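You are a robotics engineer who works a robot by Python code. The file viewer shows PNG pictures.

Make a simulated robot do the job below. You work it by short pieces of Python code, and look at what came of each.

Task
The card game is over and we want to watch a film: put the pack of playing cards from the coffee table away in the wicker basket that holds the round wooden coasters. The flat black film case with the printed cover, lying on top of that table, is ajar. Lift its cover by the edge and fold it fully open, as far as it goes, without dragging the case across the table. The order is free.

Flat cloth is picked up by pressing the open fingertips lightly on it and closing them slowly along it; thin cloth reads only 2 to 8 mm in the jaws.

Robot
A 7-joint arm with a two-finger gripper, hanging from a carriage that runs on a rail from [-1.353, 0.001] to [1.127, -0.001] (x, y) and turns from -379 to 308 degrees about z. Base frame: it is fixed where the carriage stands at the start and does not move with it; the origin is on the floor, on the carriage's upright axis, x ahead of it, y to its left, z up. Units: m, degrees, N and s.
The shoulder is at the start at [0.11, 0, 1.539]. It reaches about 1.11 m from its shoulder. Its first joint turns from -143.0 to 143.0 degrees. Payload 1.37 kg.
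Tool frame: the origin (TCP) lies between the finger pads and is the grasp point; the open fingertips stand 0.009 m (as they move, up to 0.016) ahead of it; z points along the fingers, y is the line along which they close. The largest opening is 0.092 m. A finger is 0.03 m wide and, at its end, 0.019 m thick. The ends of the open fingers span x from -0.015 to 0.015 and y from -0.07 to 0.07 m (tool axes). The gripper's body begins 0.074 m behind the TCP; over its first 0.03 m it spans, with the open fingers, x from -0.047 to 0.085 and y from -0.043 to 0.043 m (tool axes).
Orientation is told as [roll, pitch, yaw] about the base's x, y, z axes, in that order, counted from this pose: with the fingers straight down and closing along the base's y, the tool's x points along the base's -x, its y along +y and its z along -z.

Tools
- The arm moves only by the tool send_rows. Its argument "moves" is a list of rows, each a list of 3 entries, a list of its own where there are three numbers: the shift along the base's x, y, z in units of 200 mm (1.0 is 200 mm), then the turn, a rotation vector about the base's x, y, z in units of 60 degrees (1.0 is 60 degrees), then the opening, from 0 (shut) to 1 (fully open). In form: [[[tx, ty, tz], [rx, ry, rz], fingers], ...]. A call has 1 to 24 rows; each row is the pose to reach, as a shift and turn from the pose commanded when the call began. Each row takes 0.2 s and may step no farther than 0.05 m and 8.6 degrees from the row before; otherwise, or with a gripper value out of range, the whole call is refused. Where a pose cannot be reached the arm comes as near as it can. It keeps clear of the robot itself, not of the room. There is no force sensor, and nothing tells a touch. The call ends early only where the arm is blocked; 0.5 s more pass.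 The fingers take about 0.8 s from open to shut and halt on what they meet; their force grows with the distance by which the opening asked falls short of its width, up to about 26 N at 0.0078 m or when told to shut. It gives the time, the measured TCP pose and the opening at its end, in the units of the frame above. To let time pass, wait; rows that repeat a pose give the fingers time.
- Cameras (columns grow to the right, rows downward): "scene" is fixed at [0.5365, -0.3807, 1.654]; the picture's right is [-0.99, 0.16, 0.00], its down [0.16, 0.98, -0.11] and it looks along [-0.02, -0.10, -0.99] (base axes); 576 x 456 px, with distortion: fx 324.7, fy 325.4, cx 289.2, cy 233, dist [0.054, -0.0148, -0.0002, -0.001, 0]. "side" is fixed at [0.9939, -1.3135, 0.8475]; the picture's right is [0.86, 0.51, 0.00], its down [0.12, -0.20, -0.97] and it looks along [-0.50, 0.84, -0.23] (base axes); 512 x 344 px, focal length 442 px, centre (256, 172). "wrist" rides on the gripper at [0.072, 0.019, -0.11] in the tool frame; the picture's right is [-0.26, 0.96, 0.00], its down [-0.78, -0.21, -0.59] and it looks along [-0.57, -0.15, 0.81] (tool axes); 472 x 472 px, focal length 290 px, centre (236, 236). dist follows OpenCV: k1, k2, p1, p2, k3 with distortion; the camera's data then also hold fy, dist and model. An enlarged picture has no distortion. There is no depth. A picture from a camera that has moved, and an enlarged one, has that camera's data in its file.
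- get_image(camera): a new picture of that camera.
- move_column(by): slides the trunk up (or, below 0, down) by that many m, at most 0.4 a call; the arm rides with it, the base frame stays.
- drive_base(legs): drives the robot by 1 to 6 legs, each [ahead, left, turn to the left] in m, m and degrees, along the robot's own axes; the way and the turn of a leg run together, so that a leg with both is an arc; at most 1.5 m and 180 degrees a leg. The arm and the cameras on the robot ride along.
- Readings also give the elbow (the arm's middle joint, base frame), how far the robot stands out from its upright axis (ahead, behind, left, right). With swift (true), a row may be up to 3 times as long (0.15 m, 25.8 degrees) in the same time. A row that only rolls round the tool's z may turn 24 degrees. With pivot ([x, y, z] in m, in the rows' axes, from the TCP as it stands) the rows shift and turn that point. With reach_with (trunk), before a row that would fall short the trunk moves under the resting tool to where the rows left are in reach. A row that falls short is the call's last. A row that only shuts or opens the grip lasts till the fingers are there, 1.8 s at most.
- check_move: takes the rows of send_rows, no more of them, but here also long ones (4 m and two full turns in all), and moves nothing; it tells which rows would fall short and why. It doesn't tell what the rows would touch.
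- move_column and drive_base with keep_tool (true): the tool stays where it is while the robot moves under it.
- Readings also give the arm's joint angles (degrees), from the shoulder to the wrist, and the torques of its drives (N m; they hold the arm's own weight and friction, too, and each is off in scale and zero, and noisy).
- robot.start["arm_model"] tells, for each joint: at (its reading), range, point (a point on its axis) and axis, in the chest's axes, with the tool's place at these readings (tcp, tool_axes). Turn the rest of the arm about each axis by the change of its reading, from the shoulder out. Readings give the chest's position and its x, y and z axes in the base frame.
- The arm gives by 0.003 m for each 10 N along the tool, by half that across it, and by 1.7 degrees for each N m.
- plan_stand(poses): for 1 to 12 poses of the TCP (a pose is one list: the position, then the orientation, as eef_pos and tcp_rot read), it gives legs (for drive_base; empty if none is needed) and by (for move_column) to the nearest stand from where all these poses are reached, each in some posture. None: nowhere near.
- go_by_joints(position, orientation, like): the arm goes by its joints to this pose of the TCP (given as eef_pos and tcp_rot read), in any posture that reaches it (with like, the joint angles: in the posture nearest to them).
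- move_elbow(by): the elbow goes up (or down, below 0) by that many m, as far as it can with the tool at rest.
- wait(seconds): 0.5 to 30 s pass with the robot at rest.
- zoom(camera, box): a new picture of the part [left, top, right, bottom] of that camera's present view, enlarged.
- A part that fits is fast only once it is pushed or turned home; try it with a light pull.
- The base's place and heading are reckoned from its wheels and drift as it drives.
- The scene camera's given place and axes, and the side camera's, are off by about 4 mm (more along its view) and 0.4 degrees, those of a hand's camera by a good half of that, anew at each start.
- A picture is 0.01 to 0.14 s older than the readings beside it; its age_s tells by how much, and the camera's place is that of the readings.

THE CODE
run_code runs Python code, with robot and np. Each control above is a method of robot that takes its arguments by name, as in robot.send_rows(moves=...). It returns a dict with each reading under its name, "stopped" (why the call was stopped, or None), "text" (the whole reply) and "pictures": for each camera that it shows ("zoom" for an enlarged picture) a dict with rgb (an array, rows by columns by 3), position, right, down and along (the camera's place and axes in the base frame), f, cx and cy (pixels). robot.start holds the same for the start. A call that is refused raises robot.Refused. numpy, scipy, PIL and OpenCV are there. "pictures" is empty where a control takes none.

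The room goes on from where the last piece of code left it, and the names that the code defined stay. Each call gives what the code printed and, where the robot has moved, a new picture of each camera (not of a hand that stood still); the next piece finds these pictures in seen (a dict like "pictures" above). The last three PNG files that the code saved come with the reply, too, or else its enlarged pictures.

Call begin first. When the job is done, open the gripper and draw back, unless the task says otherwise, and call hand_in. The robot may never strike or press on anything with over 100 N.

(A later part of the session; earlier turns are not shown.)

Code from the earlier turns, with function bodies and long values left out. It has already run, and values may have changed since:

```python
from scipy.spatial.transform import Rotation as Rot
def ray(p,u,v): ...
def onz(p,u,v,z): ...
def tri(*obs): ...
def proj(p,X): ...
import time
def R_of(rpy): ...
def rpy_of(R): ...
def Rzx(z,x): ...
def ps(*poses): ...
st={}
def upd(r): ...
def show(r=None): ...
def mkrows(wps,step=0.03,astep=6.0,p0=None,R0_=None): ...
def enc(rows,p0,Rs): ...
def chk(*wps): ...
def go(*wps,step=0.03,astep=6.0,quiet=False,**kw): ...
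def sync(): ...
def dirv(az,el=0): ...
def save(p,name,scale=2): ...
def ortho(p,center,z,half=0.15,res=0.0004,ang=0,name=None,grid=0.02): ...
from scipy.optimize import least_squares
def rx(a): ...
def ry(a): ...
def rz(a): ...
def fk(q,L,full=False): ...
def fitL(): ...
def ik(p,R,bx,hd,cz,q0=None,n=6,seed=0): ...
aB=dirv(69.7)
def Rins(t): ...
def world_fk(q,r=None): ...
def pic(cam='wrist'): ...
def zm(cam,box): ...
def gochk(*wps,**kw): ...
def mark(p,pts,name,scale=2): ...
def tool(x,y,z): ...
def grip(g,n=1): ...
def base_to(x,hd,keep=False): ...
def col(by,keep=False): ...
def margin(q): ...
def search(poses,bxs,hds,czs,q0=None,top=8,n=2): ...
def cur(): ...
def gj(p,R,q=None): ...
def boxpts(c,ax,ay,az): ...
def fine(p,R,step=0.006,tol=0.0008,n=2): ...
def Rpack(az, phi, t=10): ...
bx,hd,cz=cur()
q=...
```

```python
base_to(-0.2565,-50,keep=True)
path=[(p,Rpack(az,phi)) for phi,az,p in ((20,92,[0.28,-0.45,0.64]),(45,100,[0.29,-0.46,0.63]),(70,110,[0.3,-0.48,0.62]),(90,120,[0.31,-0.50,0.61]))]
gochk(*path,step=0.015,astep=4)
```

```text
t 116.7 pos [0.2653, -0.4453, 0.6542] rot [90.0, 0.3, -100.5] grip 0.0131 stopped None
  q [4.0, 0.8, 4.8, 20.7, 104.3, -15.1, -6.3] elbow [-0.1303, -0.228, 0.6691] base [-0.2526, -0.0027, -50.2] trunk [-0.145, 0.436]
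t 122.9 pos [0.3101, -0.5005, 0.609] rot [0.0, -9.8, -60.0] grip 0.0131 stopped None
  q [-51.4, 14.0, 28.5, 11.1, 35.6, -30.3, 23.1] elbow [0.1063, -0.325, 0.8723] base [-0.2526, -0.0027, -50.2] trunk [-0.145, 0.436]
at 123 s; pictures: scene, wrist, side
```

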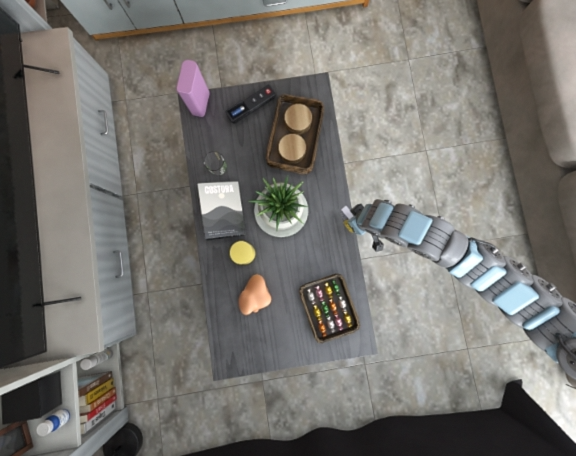

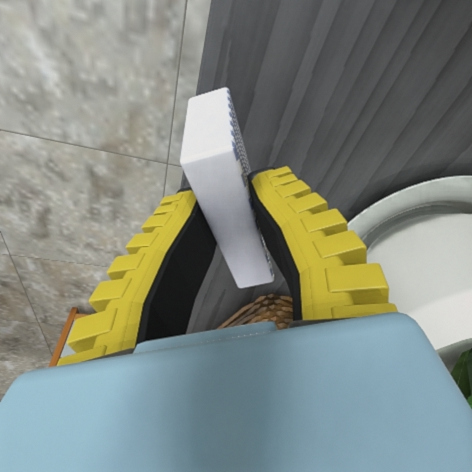

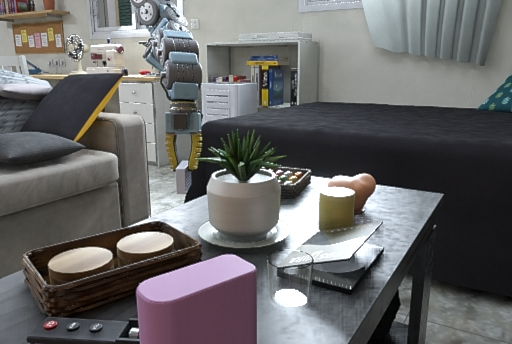

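```python
ok=col(0.05)
if st['p'][2]>0.645:
    base_to(-0.2526,-95)
    base_to(0.24,-95)
    bx,hd,cz=cur();q=np.array(st['r']['joint angles'])
    for bx_,hd_,cz_ in ((0.24,-95,1.1),(0.3,-90,1.1),(0.3,-90,1.05),(0.3,-85,1.02),(0.38,-90,1.05)):
        print(bx_,hd_,cz_,ik([0.39,-0.815,0.63],Rins(10),bx_,hd_,cz_,q,n=1),ik([0.39,-0.815,0.56],Rins(10),bx_,hd_,cz_,q,n=1))
```

```text
t 124.1 pos [0.3105, -0.4996, 0.6579] rot [0.1, -9.8, -60.0] grip 0.0131 stopped None
  q [-52.6, 14.0, 29.1, 10.8, 36.1, -30.2, 22.8] elbow [0.109, -0.3252, 0.9243] base [-0.2526, -0.0027, -50.2] trunk [-0.195, 0.386]
t 126.4 pos [-0.2044, -0.7506, 0.6578] rot [0.1, -10.2, -104.7] grip 0.0131 stopped None
  q [-52.6, 13.9, 29.1, 10.9, 36.4, -30.2, 23.1] elbow [-0.2225, -0.4818, 0.9241] base [-0.2542, 0.0017, -95.2] trunk [-0.192, 0.389]
t 129.4 pos [0.2918, -0.7514, 0.6587] rot [0.0, -10.2, -104.1] grip 0.0131 stopped None
  q [-52.6, 13.9, 29.1, 10.9, 36.3, -30.2, 23.1] elbow [0.2695, -0.4825, 0.9242] base [0.2372, -0.0039, -94.3] trunk [-0.192, 0.389]
0.24 -95 1.1 (np.float64(1.1534735146830428e-05), array([-45.9,  26. ,  17.3,   1.8,   2.2, -26.1,  27.5])) (np.float64(1.1812403577506603e-05), array([-27.7,  24.6,   5. ,   1.3,  -2.9, -23.7,  34.3]))
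0.3 -90 1.1 (np.float64(2.8369719091813885e-05), array([-42.8,  25.4,  22.3,   2. ,   6.4, -26.3,  19.4])) (np.float64(7.160884202203286e-06), array([-31.6,  24.1,  14.6,   1.3,   4.7, -23.5,  23.3]))
0.3 -90 1.05 (np.float64(0.00013119419361297155), array([-46.3,  25.7,  25. ,   3.7,   6.7, -29. ,  18.4])) (np.float64(1.9812712613520272e-05), array([-40.4,  25. ,  20.7,   1.8,   6.4, -25.4,  20.2]))
0.3 -85 1.02 (np.float64(0.00010909446473079368), array([-42.3,  26.5,  26.3,   4.1,   5.5, -30.1,  16.6])) (np.float64(0.00012155332536238068), array([-38. ,  24.9,  23.1,   3.1,   7.9, -27.3,  18.6]))
0.38 -90 1.05 (np.float64(0.00011093771604529891), array([-41.9,  24.7,  26.8,   4.7,  11. , -29.8,  11.6])) (np.float64(3.357917546263801e-05), array([-37.3,  24.4,  23.1,   2.2,  10. , -25.7,  12.4]))
at 129 s; pictures: scene, wrist, side
```

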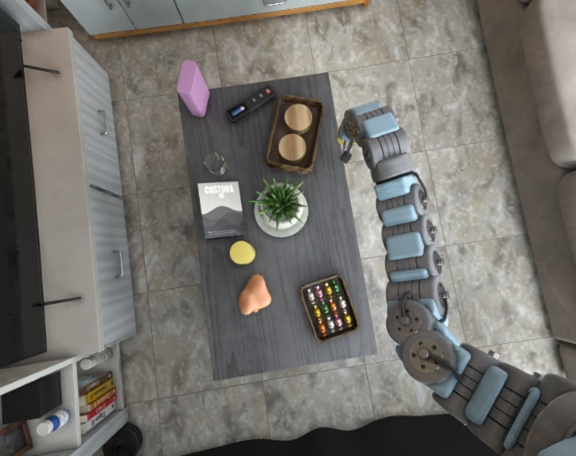

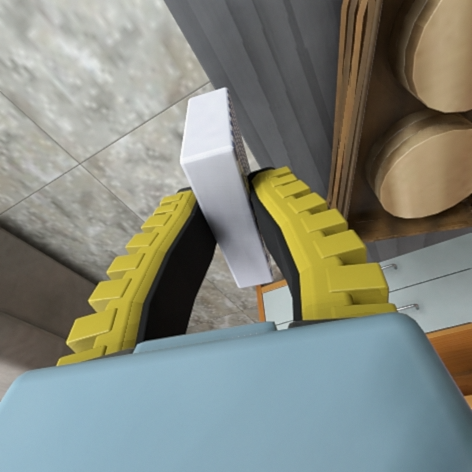

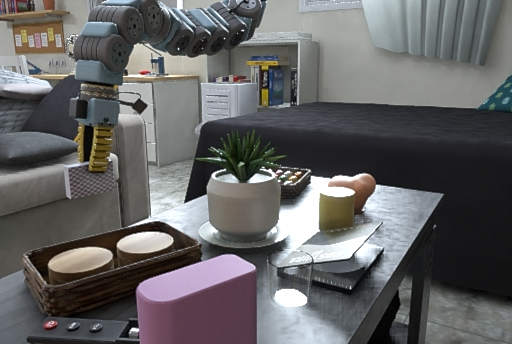

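```python
gochk(([0.33,-0.79,0.70],Rins(10)),step=0.015,astep=4)
col(-0.06)
col(-0.06,keep=True)
base_to(0.30,-90,keep=True)
print(chk(([0.39,-0.816,0.63],Rins(10)),([0.39,-0.816,0.55],Rins(10))))
```

```text
t 130.9 pos [0.3333, -0.7904, 0.7008] rot [-0.2, -9.9, -110.1] grip 0.0131 stopped None
  q [-51.5, 20.5, 24.6, 6.6, 17.2, -29.1, 24.0] elbow [0.3346, -0.5208, 0.9738] base [0.2377, -0.004, -94.2] trunk [-0.192, 0.389]
t 132.2 pos [0.3334, -0.7912, 0.6411] rot [-0.1, -9.9, -110.1] grip 0.0131 stopped None
  q [-51.5, 20.5, 24.6, 6.6, 17.2, -29.1, 23.9] elbow [0.3373, -0.5227, 0.918] base [0.2377, -0.004, -94.2] trunk [-0.132, 0.449]
t 133.7 pos [0.333, -0.7916, 0.6414] rot [-0.1, -10.0, -110.1] grip 0.0131 stopped None
  q [-53.3, 20.8, 27.0, 8.6, 18.8, -32.3, 24.1] elbow [0.3349, -0.5204, 0.8869] base [0.2377, -0.004, -94.3] trunk [-0.072, 0.509]
t 136.8 pos [0.3319, -0.7905, 0.641] rot [0.2, -10.0, -110.2] grip 0.0131 stopped None
  q [-47.4, 20.3, 30.0, 8.1, 22.9, -31.9, 17.5] elbow [0.3569, -0.5216, 0.8856] base [0.299, -0.0012, -90.2] trunk [-0.075, 0.506]
every row is in reach
at 137 s; pictures: scene, wrist, side
```

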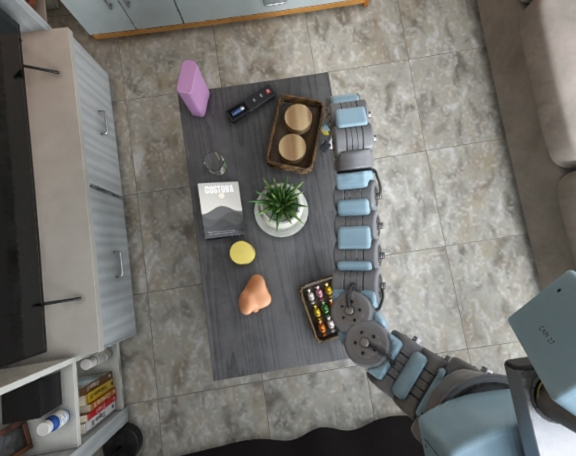

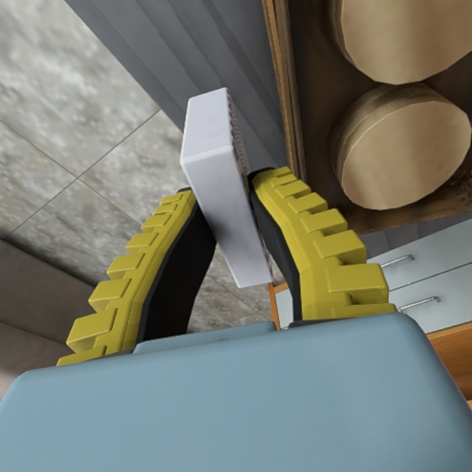

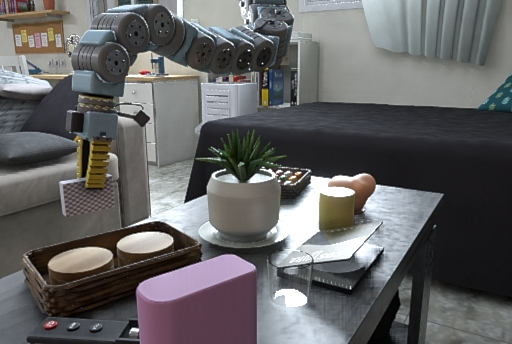

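```python
w3=pic()
bB=dirv(-20.3)
ortho(w3,(0.39,-0.82),0.544,half=0.11,res=0.0003,ang=-20.3,name='o1.png',grid=0.01);
gochk(([0.39,-0.814,0.625],Rins(10)),step=0.012)
w4=pic()
ortho(w4,(0.39,-0.82),0.544,half=0.11,res=0.0003,ang=-20.3,name='o2.png',grid=0.01);
wz=zm('wrist',[120,70,350,300]);save(wz,'a.png',2)
```

```text
t 138.5 pos [0.392, -0.8144, 0.6238] rot [0.1, -10.0, -110.1] grip 0.0131 stopped None
  q [-42.2, 23.3, 22.3, 5.6, 10.6, -29.4, 21.1] elbow [0.4022, -0.5481, 0.8946] base [0.299, -0.0012, -90.1] trunk [-0.075, 0.506]
at 138 s; pictures: scene, wrist, side, o1.png, o2.png, a.png
```

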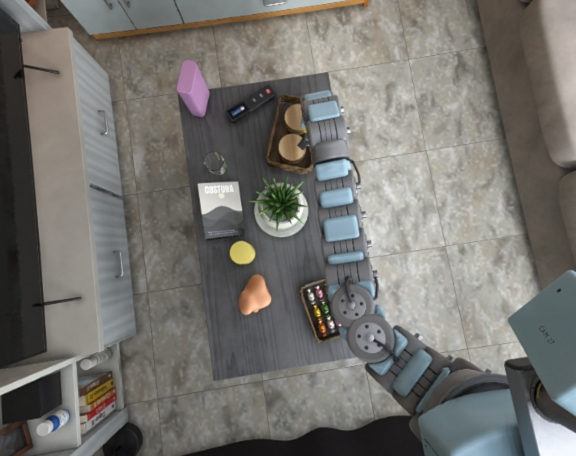

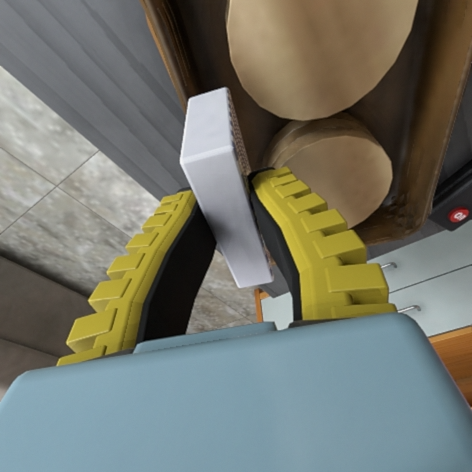

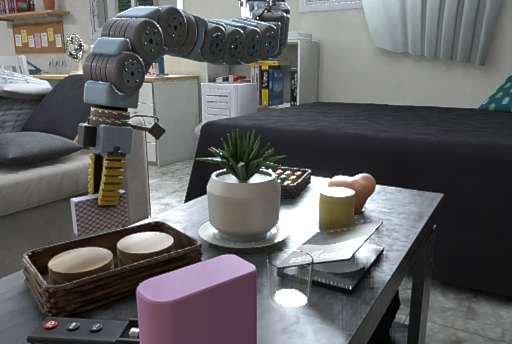

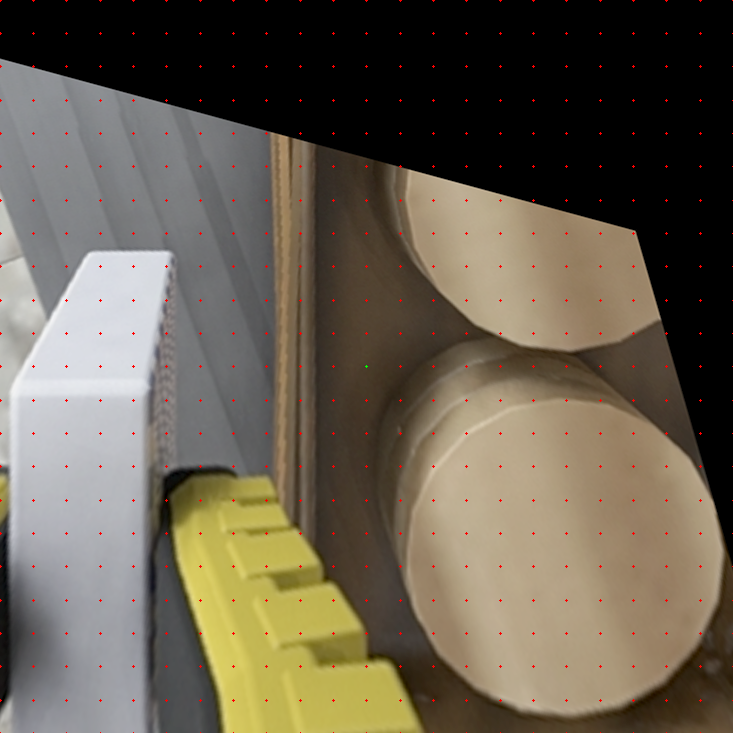

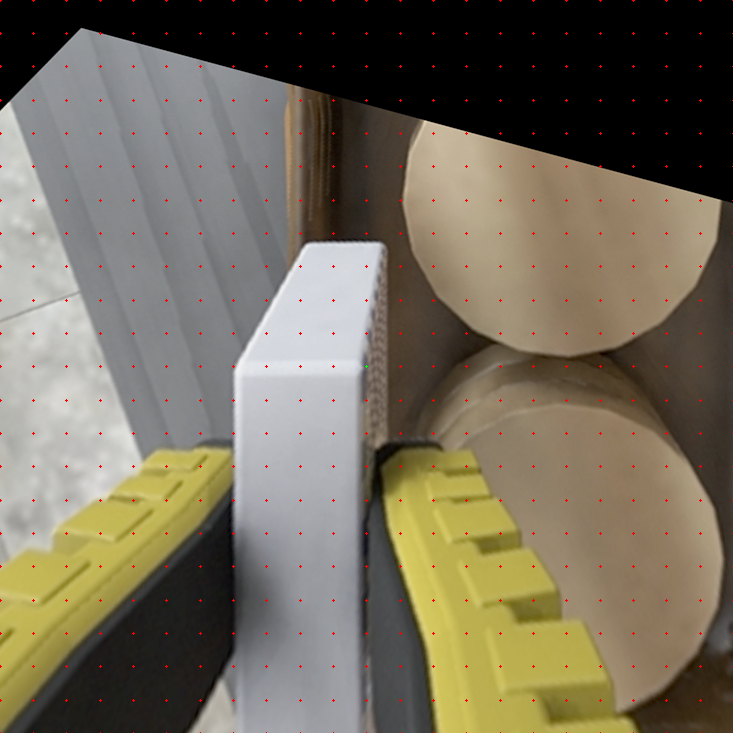

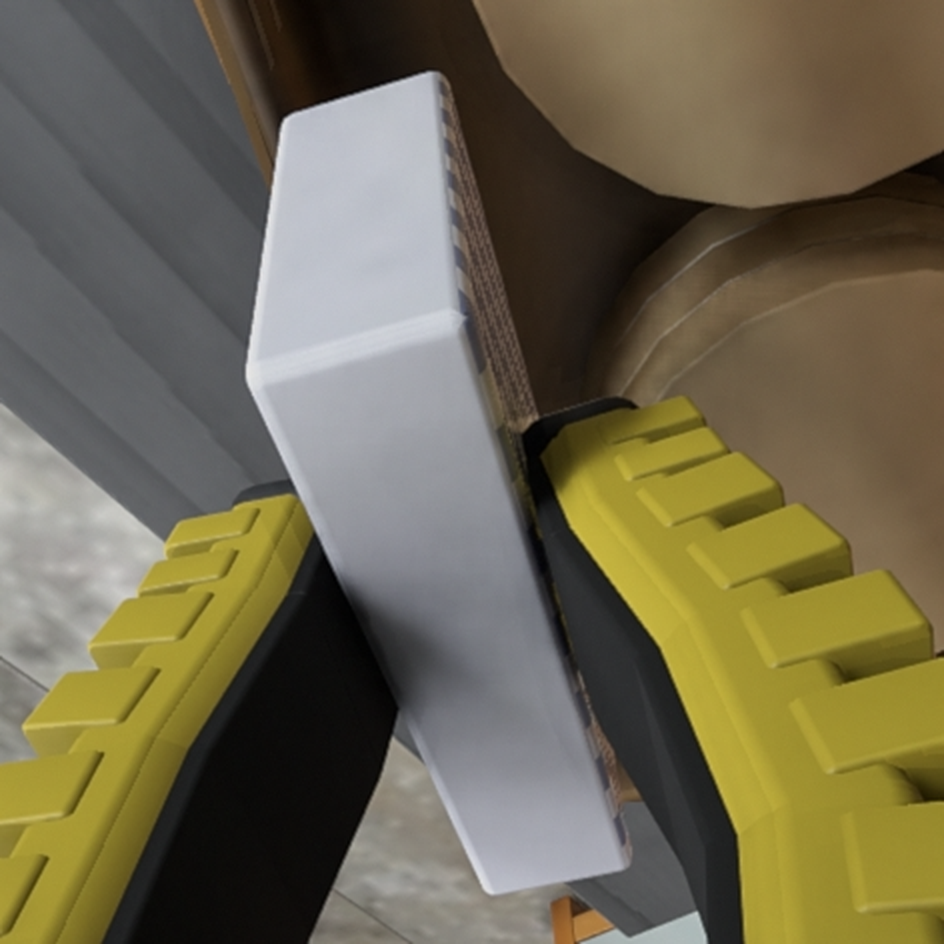

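```python
obs=np.array([[283,116],[441,68],[246,378],[463,315],[487,896],[632,868]])/2-0.25
sg=np.array([[-1,1,-1],[1,1,-1],[-1,1,1],[1,1,1],[-1,-1,1],[1,-1,1]])
Rb0=np.column_stack([bB,aB,[0,0,1]])
def res(x):
    R=Rb0@Rot.from_rotvec(x[3:6]).as_matrix()
    X=x[:3]+(sg*[x[6]/2,0.044,0.0305])@R.T
    return np.r_[(proj(wz,X).T-obs).ravel()]
s=least_squares(res,np.r_[0.39,-0.82,0.595,0,0,0,0.019]);print(s.x[:3],np.degrees(s.x[3:6]),s.x[6],np.abs(s.fun).max())
off=s.x[:3]-st['p'];print('offset',Rb0.T@off)
print('pack rel target',Rb0.T@(s.x[:3]-[0.3878,-0.8224,0.5]))
```

```text
[ 0.3867 -0.8195  0.5944] [0.3567 0.2882 0.2609] 0.02068611018194579 0.7444289525804919
offset [-0.0032 -0.0066 -0.0294]
pack rel target [-0.002   0.0023  0.0944]
at 138 s; pictures: none, as the robot has not moved
```

```python
pT=np.array([0.3878,-0.8224,0.0])-off*[1,1,0]
fine(pT+[0,0,0.609],Rins(10),step=0.004)
w4=pic()
ortho(w4,(0.39,-0.82),0.545,half=0.11,res=0.0003,ang=-20.3,name='o2.png',grid=0.01);
s1=zm('side',[20,190,170,290])
print(st['r']['joint torques'])
```

```text
t 140.4 pos [0.393, -0.817, 0.6087] rot [0.2, -10.1, -110.1] grip 0.0131 stopped None
  q [-40.4, 23.7, 20.8, 4.6, 9.0, -28.2, 21.3] elbow [0.409, -0.5489, 0.8918] base [0.299, -0.0012, -90.2] trunk [-0.075, 0.506]
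[-0.17, 21.83, 5.25, 5.65, 0.07, 0.31, 0.12]
at 140 s; pictures: scene, wrist, side, o2.png
```

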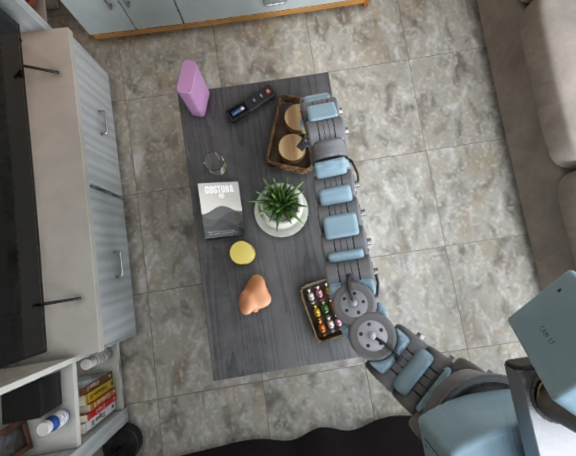

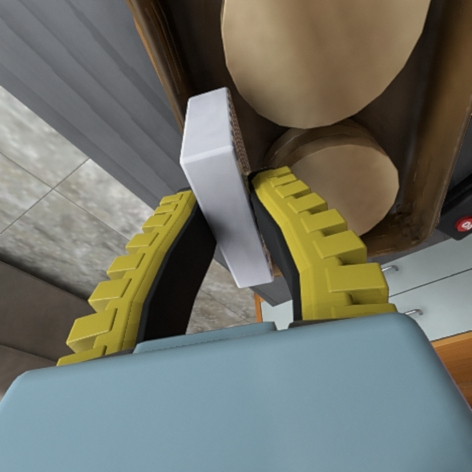

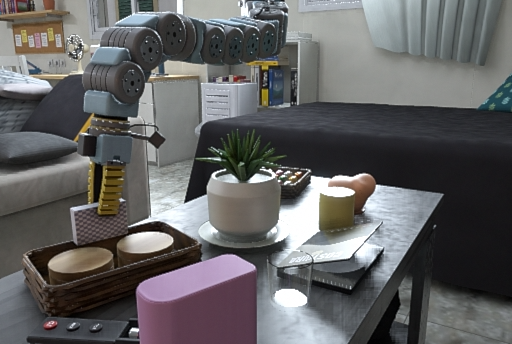

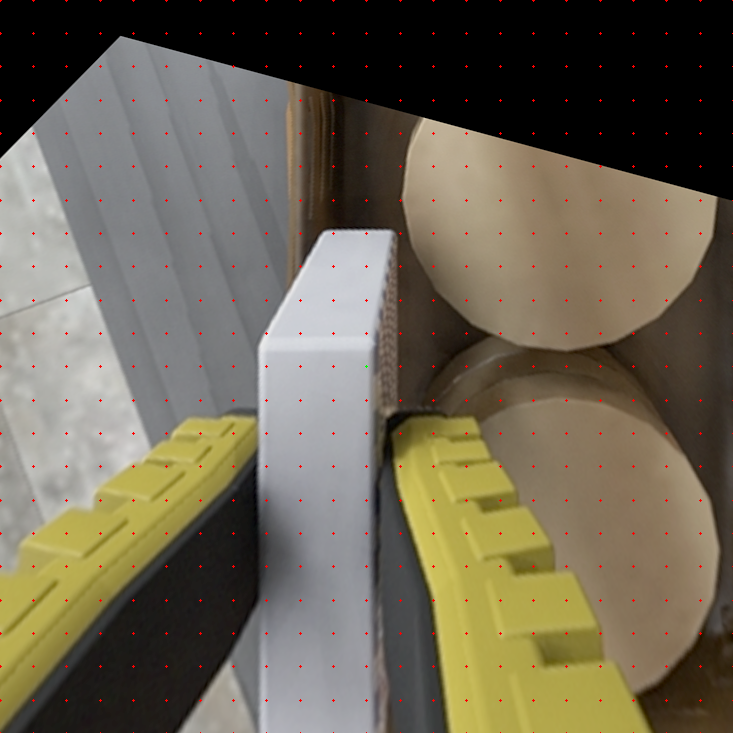

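```python
for z in (0.603,0.597,0.589):
    go(([st['cp'][0],st['cp'][1],z],None),step=0.003);print(st['r']['joint torques'])
w4=pic()
ortho(w4,(0.39,-0.82),0.545,half=0.11,res=0.0003,ang=-20.3,name='o2.png',grid=0.01);
```

```text
t 141.1 pos [0.3916, -0.8174, 0.6039] rot [0.1, -10.0, -110.1] grip 0.0131 stopped None
  q [-39.7, 23.8, 20.3, 4.3, 8.6, -27.8, 21.4] elbow [0.406, -0.5523, 0.8894] base [0.299, -0.0012, -90.1] trunk [-0.075, 0.506]
[-0.11, 22.02, 5.06, 5.81, 0.12, 0.23, 0.12]
t 141.7 pos [0.3929, -0.8165, 0.596] rot [0.1, -10.0, -110.1] grip 0.0131 stopped None
  q [-39.0, 23.8, 19.8, 3.9, 8.2, -27.3, 21.5] elbow [0.4027, -0.5512, 0.8878] base [0.299, -0.0012, -90.1] trunk [-0.075, 0.506]
[-0.04, 22.4, 5.14, 5.46, 0.11, 0.32, 0.14]
t 142.6 pos [0.3922, -0.817, 0.5889] rot [0.2, -10.1, -110.1] grip 0.0131 stopped None
  q [-38.6, 23.8, 19.3, 3.6, 8.0, -26.8, 21.7] elbow [0.4059, -0.5532, 0.8825] base [0.299, -0.0012, -90.1] trunk [-0.075, 0.506]
[-0.3, 22.39, 4.62, 5.28, 0.08, 0.33, 0.22]
at 143 s; pictures: scene, wrist, side, o2.png
```

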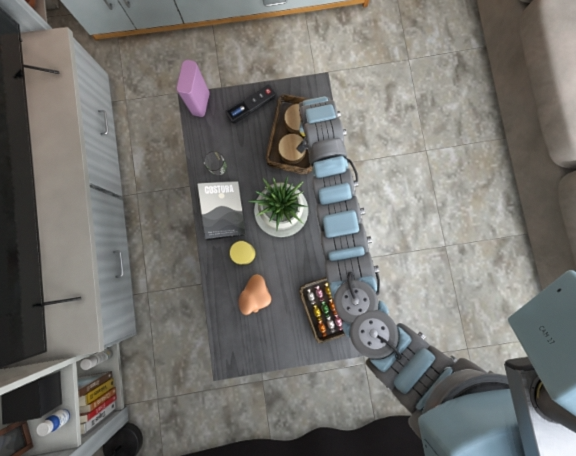

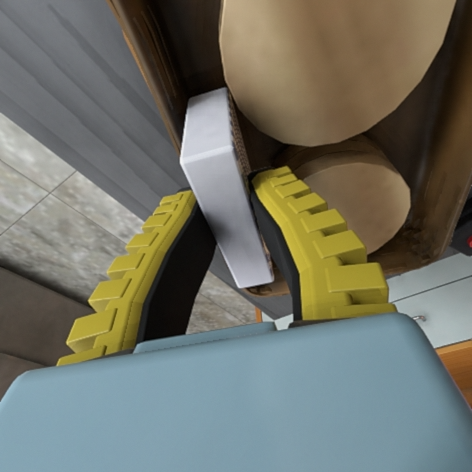

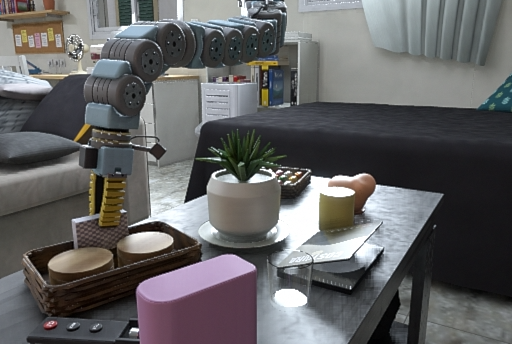

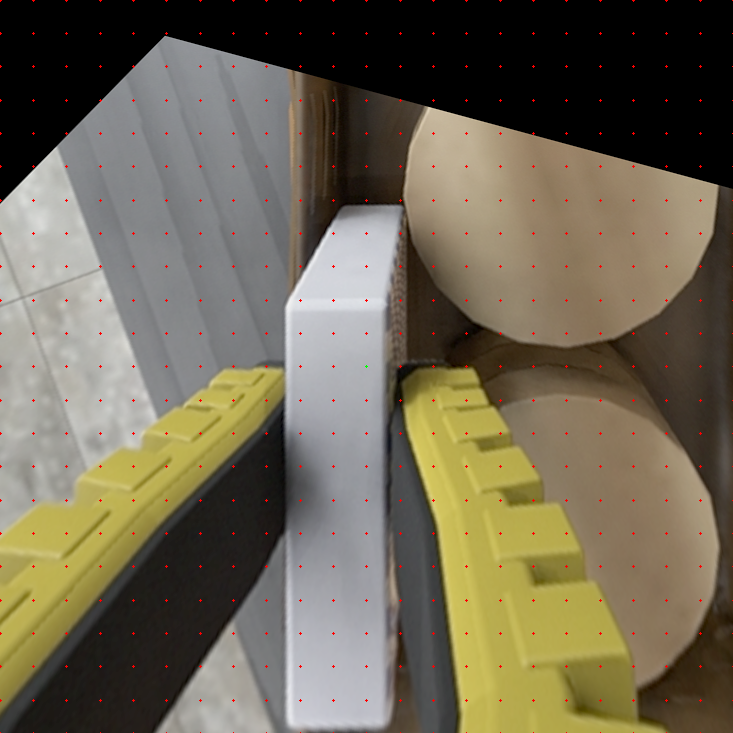

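```python
for z in (0.580,0.574,0.571,0.569,0.567,0.565):
    go(([st['cp'][0],st['cp'][1],z],None),step=0.003,quiet=True);tq=st['r']['joint torques'];print(z,st['p'],tq)
    if tq[1]<20.3: break
w4=pic()
ortho(w4,(0.39,-0.82),0.545,half=0.11,res=0.0003,ang=-20.3,name='o2.png',grid=0.01);
```

```text
0.58 [ 0.3927 -0.8159  0.5803] [0.01, 23.14, 5.21, 5.52, 0.12, 0.37, 0.17]
0.574 [ 0.3913 -0.8172  0.5743] [-0.34, 22.81, 4.88, 5.22, 0.0, 0.24, 0.1]
0.571 [ 0.3934 -0.8171  0.5715] [-0.29, 22.36, 4.75, 5.18, 0.07, 0.34, 0.14]
0.569 [ 0.393  -0.816   0.5677] [0.23, 23.36, 5.16, 5.85, -0.04, 0.31, 0.21]
0.567 [ 0.3921 -0.8182  0.5668] [-0.3, 21.11, 3.11, 4.1, 0.19, 0.12, 0.22]
0.565 [ 0.3926 -0.8182  0.5663] [0.34, 14.62, 3.12, 1.02, 0.36, 0.27, 0.25]
at 146 s; pictures: scene, wrist, side, o2.png
```

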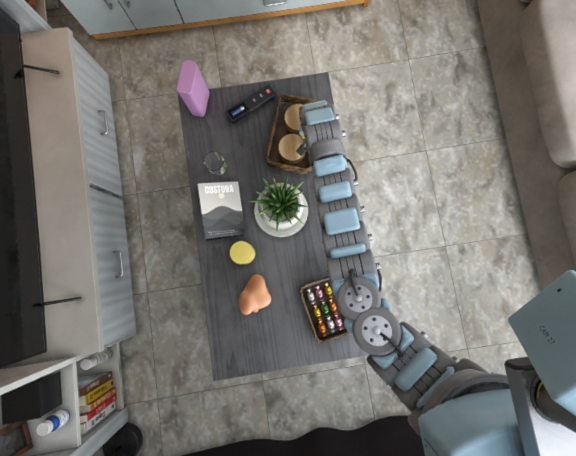

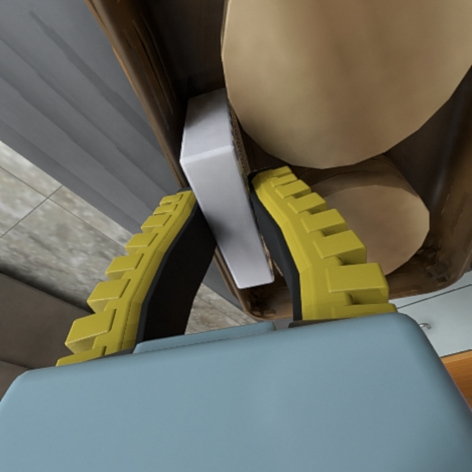

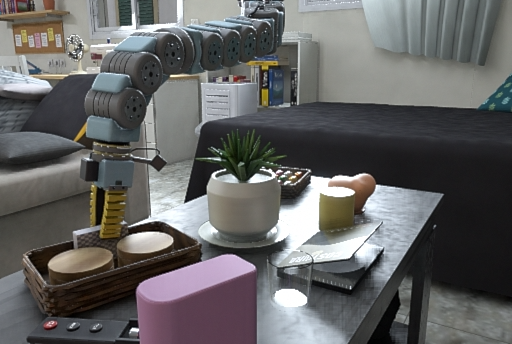

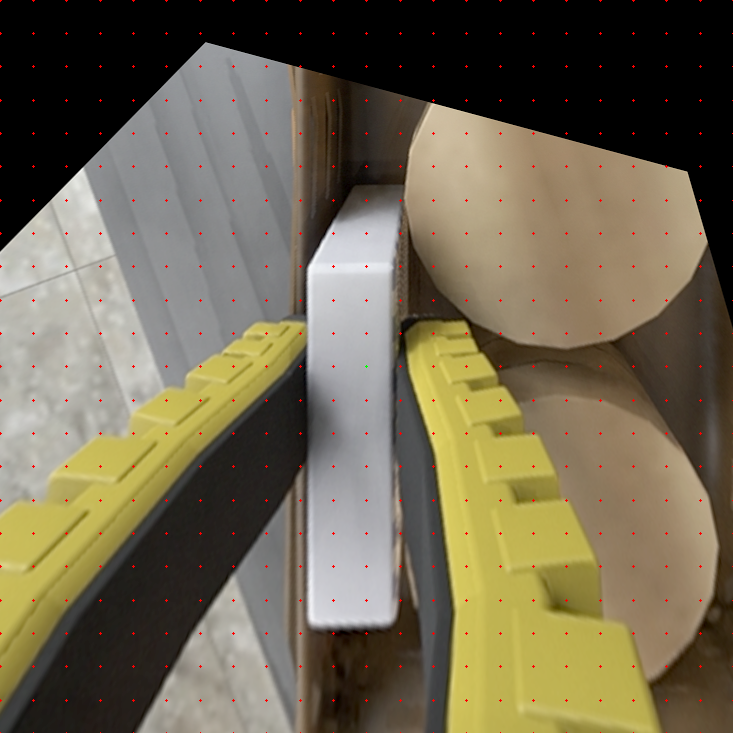

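```python
go(([st['cp'][0],st['cp'][1],0.567],None))
grip(0.25,4)
go(([st['cp'][0],st['cp'][1],0.570],None,0.38))
print(st['r']['joint torques'])
gochk(([st['cp'][0],st['cp'][1],0.60],None),step=0.006)
gochk(([0.36,-0.80,0.66],None),step=0.015)
s1=zm('side',[20,190,210,320])
```

```text
t 146.6 pos [0.3926, -0.8182, 0.5666] rot [0.1, -9.8, -110.1] grip 0.0131 stopped None
  q [-35.9, 24.0, 17.4, 2.6, 6.6, -25.4, 22.2] elbow [0.4061, -0.5549, 0.8765] base [0.299, -0.0012, -90.1] trunk [-0.075, 0.506]
t 148.5 pos [0.3937, -0.8181, 0.5662] rot [0.0, -9.7, -110.1] grip 0.0243 stopped None
  q [-35.6, 24.0, 17.2, 2.5, 6.3, -25.3, 22.3] elbow [0.4053, -0.5561, 0.8757] base [0.299, -0.0012, -90.1] trunk [-0.075, 0.506]
t 149.4 pos [0.3938, -0.8169, 0.5685] rot [0.0, -9.8, -110.1] grip 0.0359 stopped None
  q [-36.0, 24.0, 17.5, 2.7, 6.5, -25.6, 22.2] elbow [0.4051, -0.5586, 0.8818] base [0.299, -0.0012, -90.2] trunk [-0.075, 0.506]
[0.15, 21.39, 4.44, 4.51, 0.0, 0.04, 0.13]
t 150.7 pos [0.3931, -0.8165, 0.5988] rot [0.1, -9.8, -110.1] grip 0.0359 stopped None
  q [-39.1, 23.7, 19.9, 4.2, 8.3, -27.6, 21.5] elbow [0.4042, -0.55, 0.8862] base [0.299, -0.0012, -90.1] trunk [-0.075, 0.506]
t 152.2 pos [0.3616, -0.7996, 0.6608] rot [0.1, -9.8, -110.1] grip 0.0359 stopped None
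  q [-47.1, 21.9, 28.1, 8.0, 17.8, -32.4, 18.9] elbow [0.3817, -0.527, 0.9028] base [0.299, -0.0012, -90.1] trunk [-0.075, 0.506]
at 152 s; pictures: scene, wrist, side, 220_zoom.png
```

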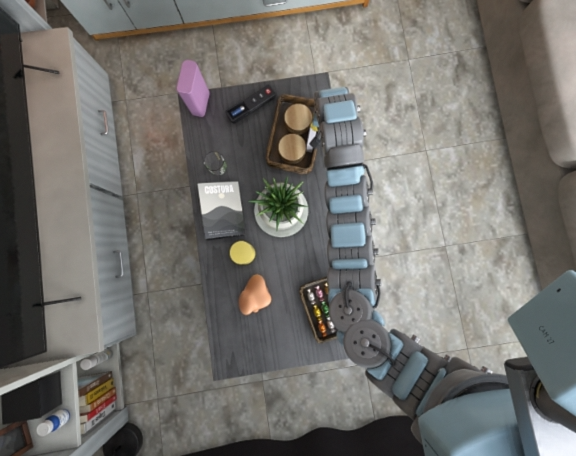

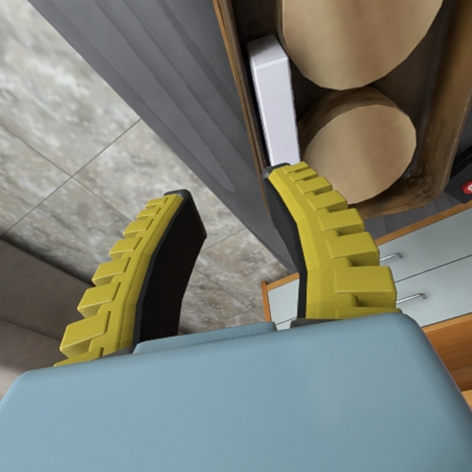

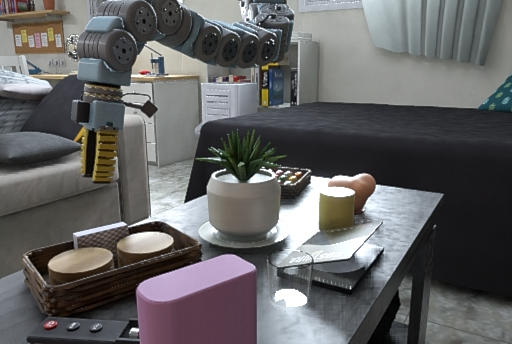

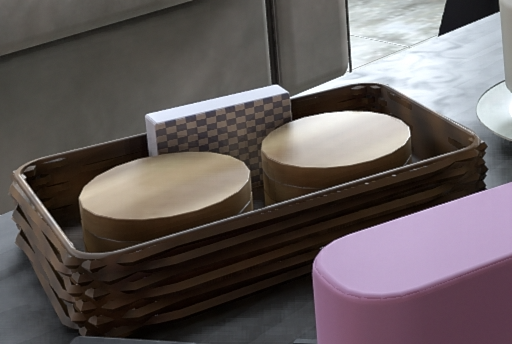

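```python
H=np.array([0.674,-0.62,0.515])
def Rcov(al,tilt=0):
    a=np.radians(al);R=Rzx([-np.cos(a),0,-np.sin(a)],[0,1,0])
    return R@ry(np.radians(tilt))
def Pcov(th,r,y):
    t=np.radians(th);return np.array([H[0]+r*np.cos(t),y,H[2]+r*np.sin(t)])
poses=[(Pcov(20,0.18,-0.65),Rcov(20))]+[(Pcov(th,0.125,-0.65),Rcov(al)) for th,al in ((20,20),(45,45),(70,70),(90,85),(115,90))]
t0=time.time()
o=search(poses,[0.7,0.8,0.9,1.0,1.1],[-60,-90,-120,-150,-180],[1.03,1.1,1.18],q0=np.array([0,10,0,15,-70,-25,20.]),n=1)
print(time.time()-t0)
```

```text
0.06 (1.0, -60, 1.1) [[30.8, 11.6, -5.8, 12.3, -78.9, -31.5, 7.5], [39.6, 12.1, -7.3, 10.4, -82.0, -29.2, 10.7], [58.0, 10.9, -17.1, 17.6, -72.1, -30.0, -23.1], [78.1, 14.5, -22.4, 16.6, -52.2, -34.7, -36.1], [100.1, 22.7, -25.6, 5.8, -21.7, -32.2, -24.3], [81.1, 27.9, -8.8, -0.2, -1.9, -27.7, -33.3]]
0.06 (1.1, -120, 1.1) [[-20.7, 11.7, -11.6, 11.1, -88.1, -31.3, 9.6], [-20.1, 12.1, -8.1, 10.3, -83.2, -29.5, 11.2], [-0.9, 10.7, -18.7, 17.4, -74.9, -29.9, -22.3], [18.1, 14.1, -23.3, 16.8, -54.2, -34.7, -36.0], [42.2, 22.8, -27.3, 5.3, -22.4, -32.0, -22.6], [26.1, 27.7, -12.6, -0.0, -3.0, -27.9, -30.7]]
0.05 (1.1, -150, 1.1) [[-61.0, 16.8, -6.8, 5.2, -75.5, -32.2, 21.8], [-74.3, 18.2, 4.2, 2.1, -64.5, -28.5, 26.5], [-53.9, 13.4, -3.4, 16.6, -51.1, -33.2, -14.1], [-20.8, 16.1, -18.7, 15.4, -45.7, -35.2, -27.5], [3.1, 25.7, -24.1, 2.3, -14.4, -29.7, -15.8], [-19.0, 27.8, -5.5, -0.0, -1.3, -27.8, -29.8]]
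0.03 (1.1, -90, 1.03) [[14.1, 9.5, -13.5, 16.9, -93.3, -29.7, -9.2], [20.9, 9.9, -13.3, 15.5, -92.2, -27.7, -7.0], [33.5, 11.3, -20.6, 19.9, -77.0, -30.6, -36.1], [53.4, 16.3, -24.4, 17.3, -53.8, -36.9, -42.7], [75.2, 27.8, -26.2, 3.0, -9.8, -31.9, -24.3], [48.3, 29.8, -4.6, 0.3, -0.1, -30.1, -39.1]]
0.02 (1.1, -150, 1.03) [[-55.2, 14.4, -11.9, 10.9, -86.5, -33.7, 4.8], [-52.3, 14.2, -10.1, 10.5, -84.2, -31.8, 5.4], [-34.2, 13.8, -20.2, 16.4, -76.5, -33.0, -21.5], [-15.1, 17.4, -24.5, 15.7, -52.9, -37.4, -30.3], [7.5, 27.8, -27.3, 2.9, -10.2, -32.2, -14.5], [-6.2, 29.6, -14.3, 0.5, -0.5, -30.3, -25.2]]
0.02 (1.0, -60, 1.03) [[39.6, 10.7, -13.2, 15.5, -92.7, -31.5, -5.2], [46.7, 10.7, -13.5, 14.4, -92.6, -29.5, -3.3], [59.1, 11.5, -20.8, 19.5, -78.8, -31.6, -31.8], [77.8, 15.8, -24.4, 18.1, -56.5, -37.5, -40.6], [105.3, 25.6, -29.2, 5.2, -16.3, -33.9, -21.4], [91.4, 29.6, -15.9, 0.4, -0.6, -30.3, -29.6]]
0.02 (1.1, -120, 1.03) [[-18.1, 10.7, -15.5, 14.9, -96.3, -31.6, -3.9], [-13.7, 10.7, -14.0, 14.3, -93.4, -29.8, -2.8], [-1.7, 11.4, -21.1, 19.6, -79.9, -31.7, -31.3], [17.3, 15.5, -25.1, 18.3, -58.3, -37.5, -40.6], [46.0, 24.9, -30.3, 5.8, -18.6, -34.5, -21.1], [34.4, 29.5, -18.3, 0.6, -0.8, -30.4, -27.7]]
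0.02 (1.0, -90, 1.1) [[5.2, 10.9, -12.4, 12.0, -89.5, -32.8, 9.6], [10.9, 10.9, -11.9, 11.2, -89.4, -30.8, 11.1], [25.1, 9.3, -20.5, 18.9, -80.4, -30.4, -22.4], [42.2, 11.9, -24.7, 19.7, -61.7, -35.5, -39.4], [60.0, 15.6, -26.3, 15.2, -41.5, -37.6, -36.4], [74.5, 25.6, -26.2, 1.6, -10.4, -29.5, -22.6]]
7.434986352920532
at 152 s; pictures: none, as the robot has not moved
```

```python
for tilt in (0,-15,15):
    print('tilt',tilt,Rcov(25,tilt)[:,2])
    poses=[(Pcov(20,0.18,-0.65),Rcov(25,tilt))]+[(Pcov(th,0.125,-0.65),Rcov(al,tilt)) for th,al in ((20,25),(50,48),(85,75))]+[(Pcov(115,0.125,-0.65),Rcov(60,tilt))]
    o=search(poses,[0.7,0.85,1.0,1.1],[-45,-70,-95,-120],[1.08,1.15,1.22],q0=np.array([0,10,0,15,-70,-25,20.]),n=1,top=4)
```

```text
tilt 0 [-0.9063  0.     -0.4226]
0.13 (1.1, -70, 1.15) [[22.1, 11.9, -0.0, 10.9, -65.7, -27.9, 8.9], [8.2, 14.8, 10.9, 4.4, -53.8, -23.4, 19.1], [11.9, 12.0, 19.1, 13.7, -10.6, -28.8, -14.0], [26.5, 24.4, 18.5, 1.6, -1.2, -24.2, -41.1], [37.3, 22.7, 11.0, 2.9, -17.6, -21.2, -31.0]]
0.13 (1.0, -45, 1.15) [[16.9, 17.8, 13.7, 0.5, -51.2, -24.9, 26.4], [35.8, 18.9, 6.1, -0.8, -64.0, -23.7, 31.4], [26.4, 12.8, 21.2, 12.0, -9.5, -29.1, -8.8], [40.6, 23.7, 21.8, 1.9, 0.9, -24.9, -36.8], [48.8, 22.3, 16.0, 2.7, -14.5, -21.7, -27.7]]
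0.1 (1.1, -70, 1.08) [[30.7, 10.4, -6.4, 15.7, -75.6, -29.2, -6.4], [41.6, 11.3, -9.3, 13.2, -80.3, -26.6, -2.8], [59.8, 12.5, -18.4, 17.0, -67.1, -29.3, -32.0], [87.5, 22.6, -23.0, 6.9, -29.5, -31.4, -28.7], [74.6, 20.5, -14.8, 9.1, -39.4, -28.4, -32.0]]
0.1 (1.1, -95, 1.15) [[3.6, 11.1, -7.2, 11.5, -77.2, -29.1, 9.5], [4.6, 12.1, -4.0, 9.4, -73.1, -26.9, 13.0], [25.2, 10.9, -13.2, 17.0, -61.5, -28.7, -23.5], [55.6, 17.3, -21.5, 10.9, -38.5, -31.5, -32.3], [49.7, 17.4, -16.8, 9.7, -46.2, -27.0, -28.2]]
tilt -15 [-0.8754 -0.2588 -0.4082]
0.2 (1.1, -70, 1.22) [[12.2, 8.9, 6.4, 10.1, -60.3, -21.5, 20.4], [9.2, 12.6, 10.4, 2.9, -66.5, -17.1, 35.8], [22.9, 8.3, 13.7, 16.1, -13.0, -22.3, -12.8], [34.1, 15.6, 16.8, 10.1, 20.5, -23.7, -40.8], [39.3, 17.0, 12.2, 6.9, 0.8, -17.0, -39.1]]
0.19 (1.1, -45, 1.15) [[43.5, 9.0, 6.5, 13.8, -55.3, -22.2, 4.5], [42.0, 11.0, 10.1, 9.4, -54.4, -18.7, 11.9], [52.2, 10.7, 13.9, 16.5, -10.5, -23.9, -21.6], [58.6, 21.4, 17.8, 5.2, 15.6, -22.8, -48.6], [68.5, 21.7, 10.8, 3.7, -3.3, -16.8, -43.3]]
0.18 (1.0, -45, 1.22) [[13.8, 12.8, 14.0, 2.7, -52.5, -20.5, 34.0], [37.7, 14.9, 5.3, 0.8, -75.3, -19.1, 41.7], [49.0, 8.7, 7.9, 16.7, -24.4, -23.7, -10.6], [53.4, 13.8, 17.4, 12.5, 20.3, -25.2, -31.6], [54.7, 15.1, 14.8, 9.1, 2.1, -19.1, -31.2]]
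0.14 (1.1, -95, 1.22) [[-2.3, 8.1, -2.1, 11.7, -75.0, -22.8, 18.6], [-6.2, 9.7, 3.2, 8.5, -69.4, -20.5, 25.2], [17.3, 7.2, -3.8, 19.0, -40.8, -22.8, -21.8], [39.8, 12.0, -7.6, 17.1, -14.4, -28.1, -41.3], [44.3, 12.8, -9.9, 13.5, -29.9, -21.2, -38.8]]
tilt 15 [-0.8754  0.2588 -0.4082]
0.09 (1.1, -120, 1.08) [[-53.4, 20.5, 10.3, 1.3, -50.6, -32.1, 20.1], [-36.2, 22.3, 2.9, -2.0, -58.7, -30.1, 27.4], [-59.9, 25.2, 24.9, -1.9, -34.0, -26.0, -4.8], [-31.1, 28.5, 17.0, -0.8, -18.1, -29.4, -29.7], [-24.7, 26.6, 12.3, 0.2, -29.3, -27.3, -21.2]]
0.05 (1.1, -95, 1.08) [[2.3, 15.8, -6.6, 8.6, -71.6, -35.0, 8.3], [-17.8, 18.8, 9.3, 2.8, -53.3, -30.0, 15.9], [-32.7, 21.3, 25.8, 2.6, -24.0, -28.2, -12.7], [2.6, 28.4, 13.8, -0.6, -18.6, -29.3, -31.8], [11.5, 26.6, 7.5, 0.4, -31.0, -27.1, -22.4]]
0.04 (1.0, -70, 1.08) [[11.6, 16.6, 0.2, 8.0, -60.9, -36.2, 11.4], [2.9, 21.7, 9.0, -1.5, -54.3, -29.5, 25.1], [-14.4, 24.6, 27.3, -1.6, -31.8, -26.1, -5.7], [13.2, 28.4, 20.6, -0.8, -17.5, -29.3, -31.1], [18.4, 26.3, 16.7, 0.2, -27.5, -27.0, -22.9]]
0.02 (1.0, -95, 1.08) [[-15.2, 16.4, -1.7, 8.4, -62.1, -37.8, 13.0], [-31.1, 21.4, 11.6, -1.3, -50.1, -30.4, 25.6], [-46.6, 26.5, 29.6, -4.0, -36.2, -25.2, -0.2], [-25.5, 28.5, 27.3, -1.2, -16.9, -29.1, -30.6], [-21.9, 26.1, 24.3, -0.3, -24.8, -26.8, -22.9]]
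at 152 s; pictures: none, as the robot has not moved
```

```python
ok=col(0.36)
if st['p'][2]>0.95:
    base_to(1.08,-90)
    pT=Pcov(30,0.24,-0.65);RT=Rcov(25,-15)
    e,qT=ik(pT,RT,1.08,-65,1.2,np.array([12.2,8.9,6.4,10.1,-60.3,-21.5,20.4]),n=1);print(e,qT)
    print(world_fk(qT)[0])
```

```text
t 158.0 pos [0.3607, -0.7995, 1.0192] rot [0.0, -9.8, -110.1] grip 0.0359 stopped None
  q [-47.1, 22.0, 28.1, 7.9, 17.4, -32.4, 18.7] elbow [0.3826, -0.529, 1.2616] base [0.299, -0.0012, -90.1] trunk [-0.435, 0.146]
t 162.1 pos [1.1526, -0.7997, 1.0207] rot [0.0, -9.9, -109.9] grip 0.0359 stopped None
  q [-47.1, 22.0, 28.1, 7.9, 17.3, -32.4, 18.8] elbow [1.1733, -0.5296, 1.2622] base [1.0909, -0.0001, -90.2] trunk [-0.433, 0.148]
0.00010396493895644546 [ 27.3   6.6  -2.9  17.5 -70.5 -24.9  -0. ]
[ 0.6367 -0.5076  0.8717]
at 162 s; pictures: scene, wrist, side
```

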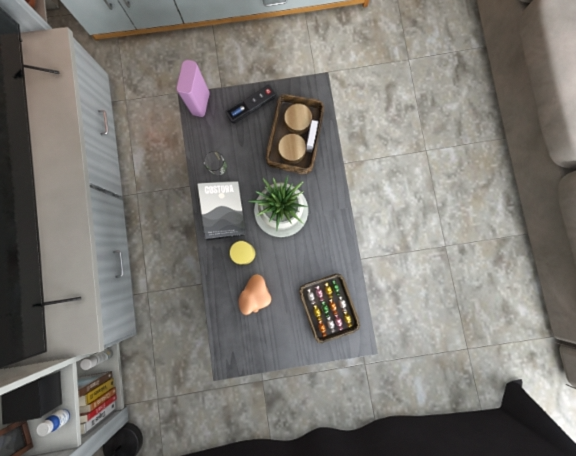

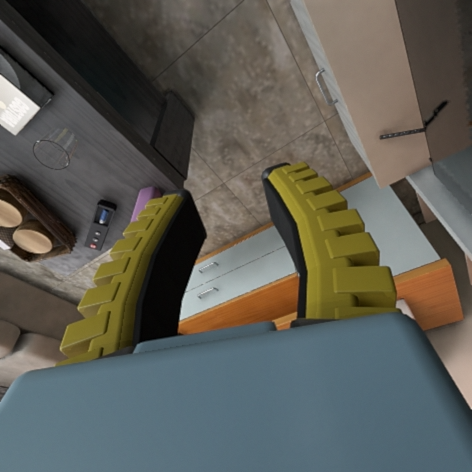

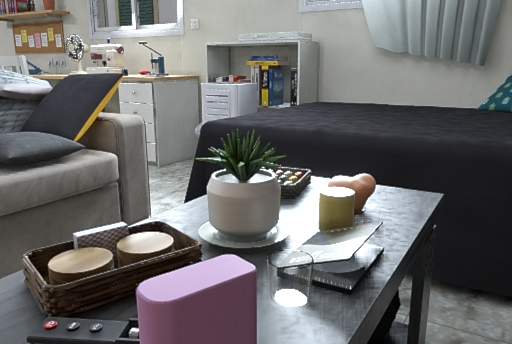

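```python
A0=zm('scene',[170,150,290,270]);B0=zm('side',[270,190,410,310])
col(0.08)
p,R=world_fk(qT);gj(p,R,qT)
base_to(1.09,-65)
ok=col(-0.2)
```

```text
t 163.7 pos [1.1537, -0.8008, 1.0994] rot [0.0, -9.8, -109.9] grip 0.0359 stopped None
  q [-47.1, 22.0, 28.1, 8.0, 17.4, -32.5, 18.7] elbow [1.1727, -0.5333, 1.3398] base [1.0907, -0.0001, -90.2] trunk [-0.513, 0.068]
ik 5.00024236341774e-05 [ 35.8   6.6  -8.6  16.9 -81.3 -23.4  -0.2]
t 168.8 pos [0.6335, -0.5068, 0.9512] rot [-65.5, -6.3, -101.4] grip 0.0359 stopped None
  q [37.0, 7.0, -8.8, 16.2, -81.6, -23.2, 1.0] elbow [1.0041, -0.3632, 1.0848] base [1.0907, -0.0002, -90.2] trunk [-0.513, 0.068]
t 170.4 pos [0.8961, -0.6518, 0.9493] rot [-65.7, -6.1, -75.9] grip 0.0359 stopped None
  q [36.7, 7.0, -8.7, 16.1, -81.9, -23.2, 1.8] elbow [1.1689, -0.3652, 1.0849] base [1.09, -0.0005, -64.9] trunk [-0.514, 0.067]
t 173.3 pos [0.8955, -0.6524, 0.7498] rot [-65.7, -6.2, -75.8] grip 0.0359 stopped None
  q [36.3, 7.0, -8.4, 16.0, -81.5, -23.2, 2.0] elbow [1.1653, -0.363, 0.8853] base [1.09, -0.0005, -64.9] trunk [-0.314, 0.267]
at 173 s; pictures: scene, wrist, side, 225_zoom.png, 226_zoom.png
```

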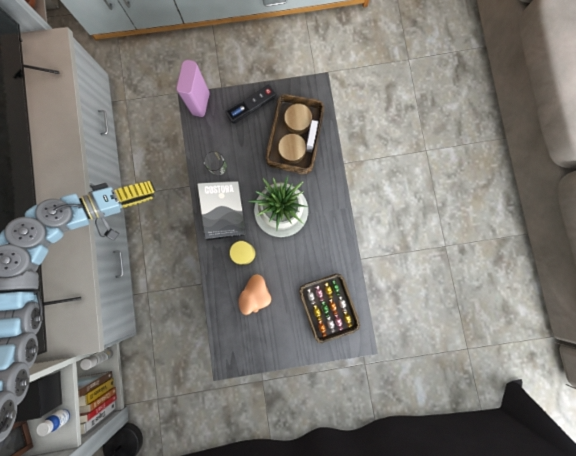

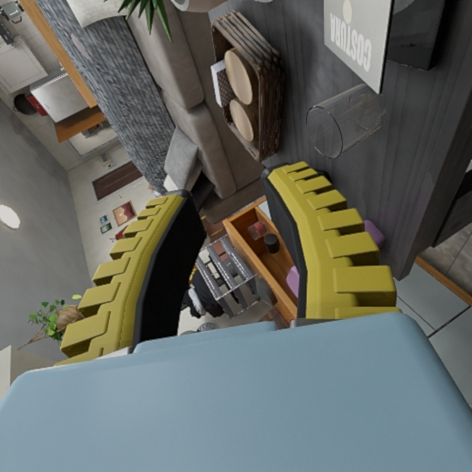

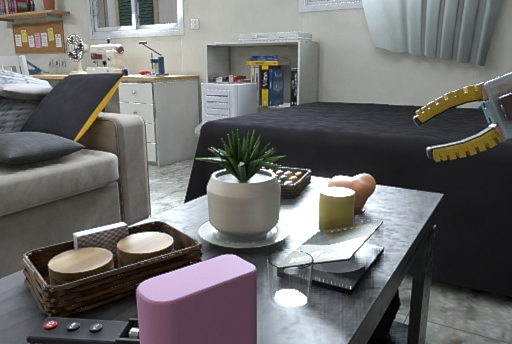

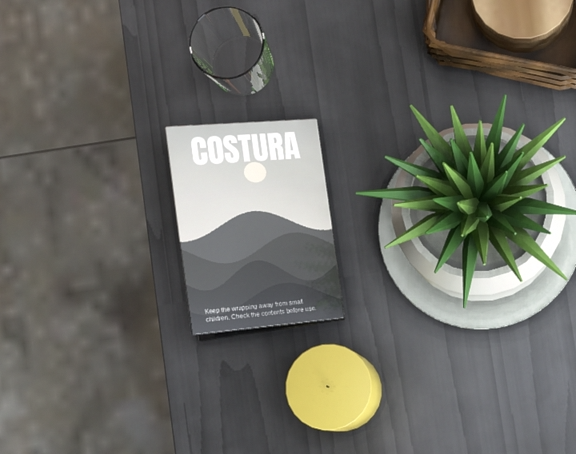

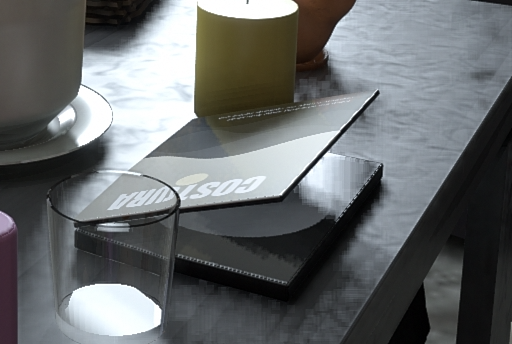

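```python
ok=col(-0.115)
gochk(([0.90,-0.56,0.65],Rcov(30,-10)),step=0.02)
k1=pic();save(k1,'k1.png')
gochk(([0.86,-0.60,0.585],Rcov(25,-15)),step=0.02)
k2=pic();save(k2,'k2.png')
```

```text
t 175.3 pos [0.8954, -0.6511, 0.6351] rot [-65.7, -6.2, -75.8] grip 0.0359 stopped None
  q [36.5, 7.0, -8.5, 16.0, -81.6, -23.2, 2.1] elbow [1.1677, -0.3647, 0.7699] base [1.09, -0.0005, -64.9] trunk [-0.199, 0.382]
t 176.8 pos [0.9001, -0.5604, 0.6498] rot [-60.2, -5.1, -81.3] grip 0.0359 stopped None
  q [37.2, 2.3, -12.3, 22.8, -80.5, -24.6, -13.8] elbow [1.1939, -0.3021, 0.7674] base [1.09, -0.0005, -64.9] trunk [-0.199, 0.382]
t 178.2 pos [0.8602, -0.6004, 0.5839] rot [-65.8, -6.4, -77.1] grip 0.0359 stopped None
  q [38.5, 5.1, -6.2, 16.0, -80.2, -21.5, 7.2] elbow [1.1448, -0.324, 0.7401] base [1.09, -0.0005, -64.9] trunk [-0.199, 0.382]
at 178 s; pictures: scene, wrist, side, k1.png, k2.png
```

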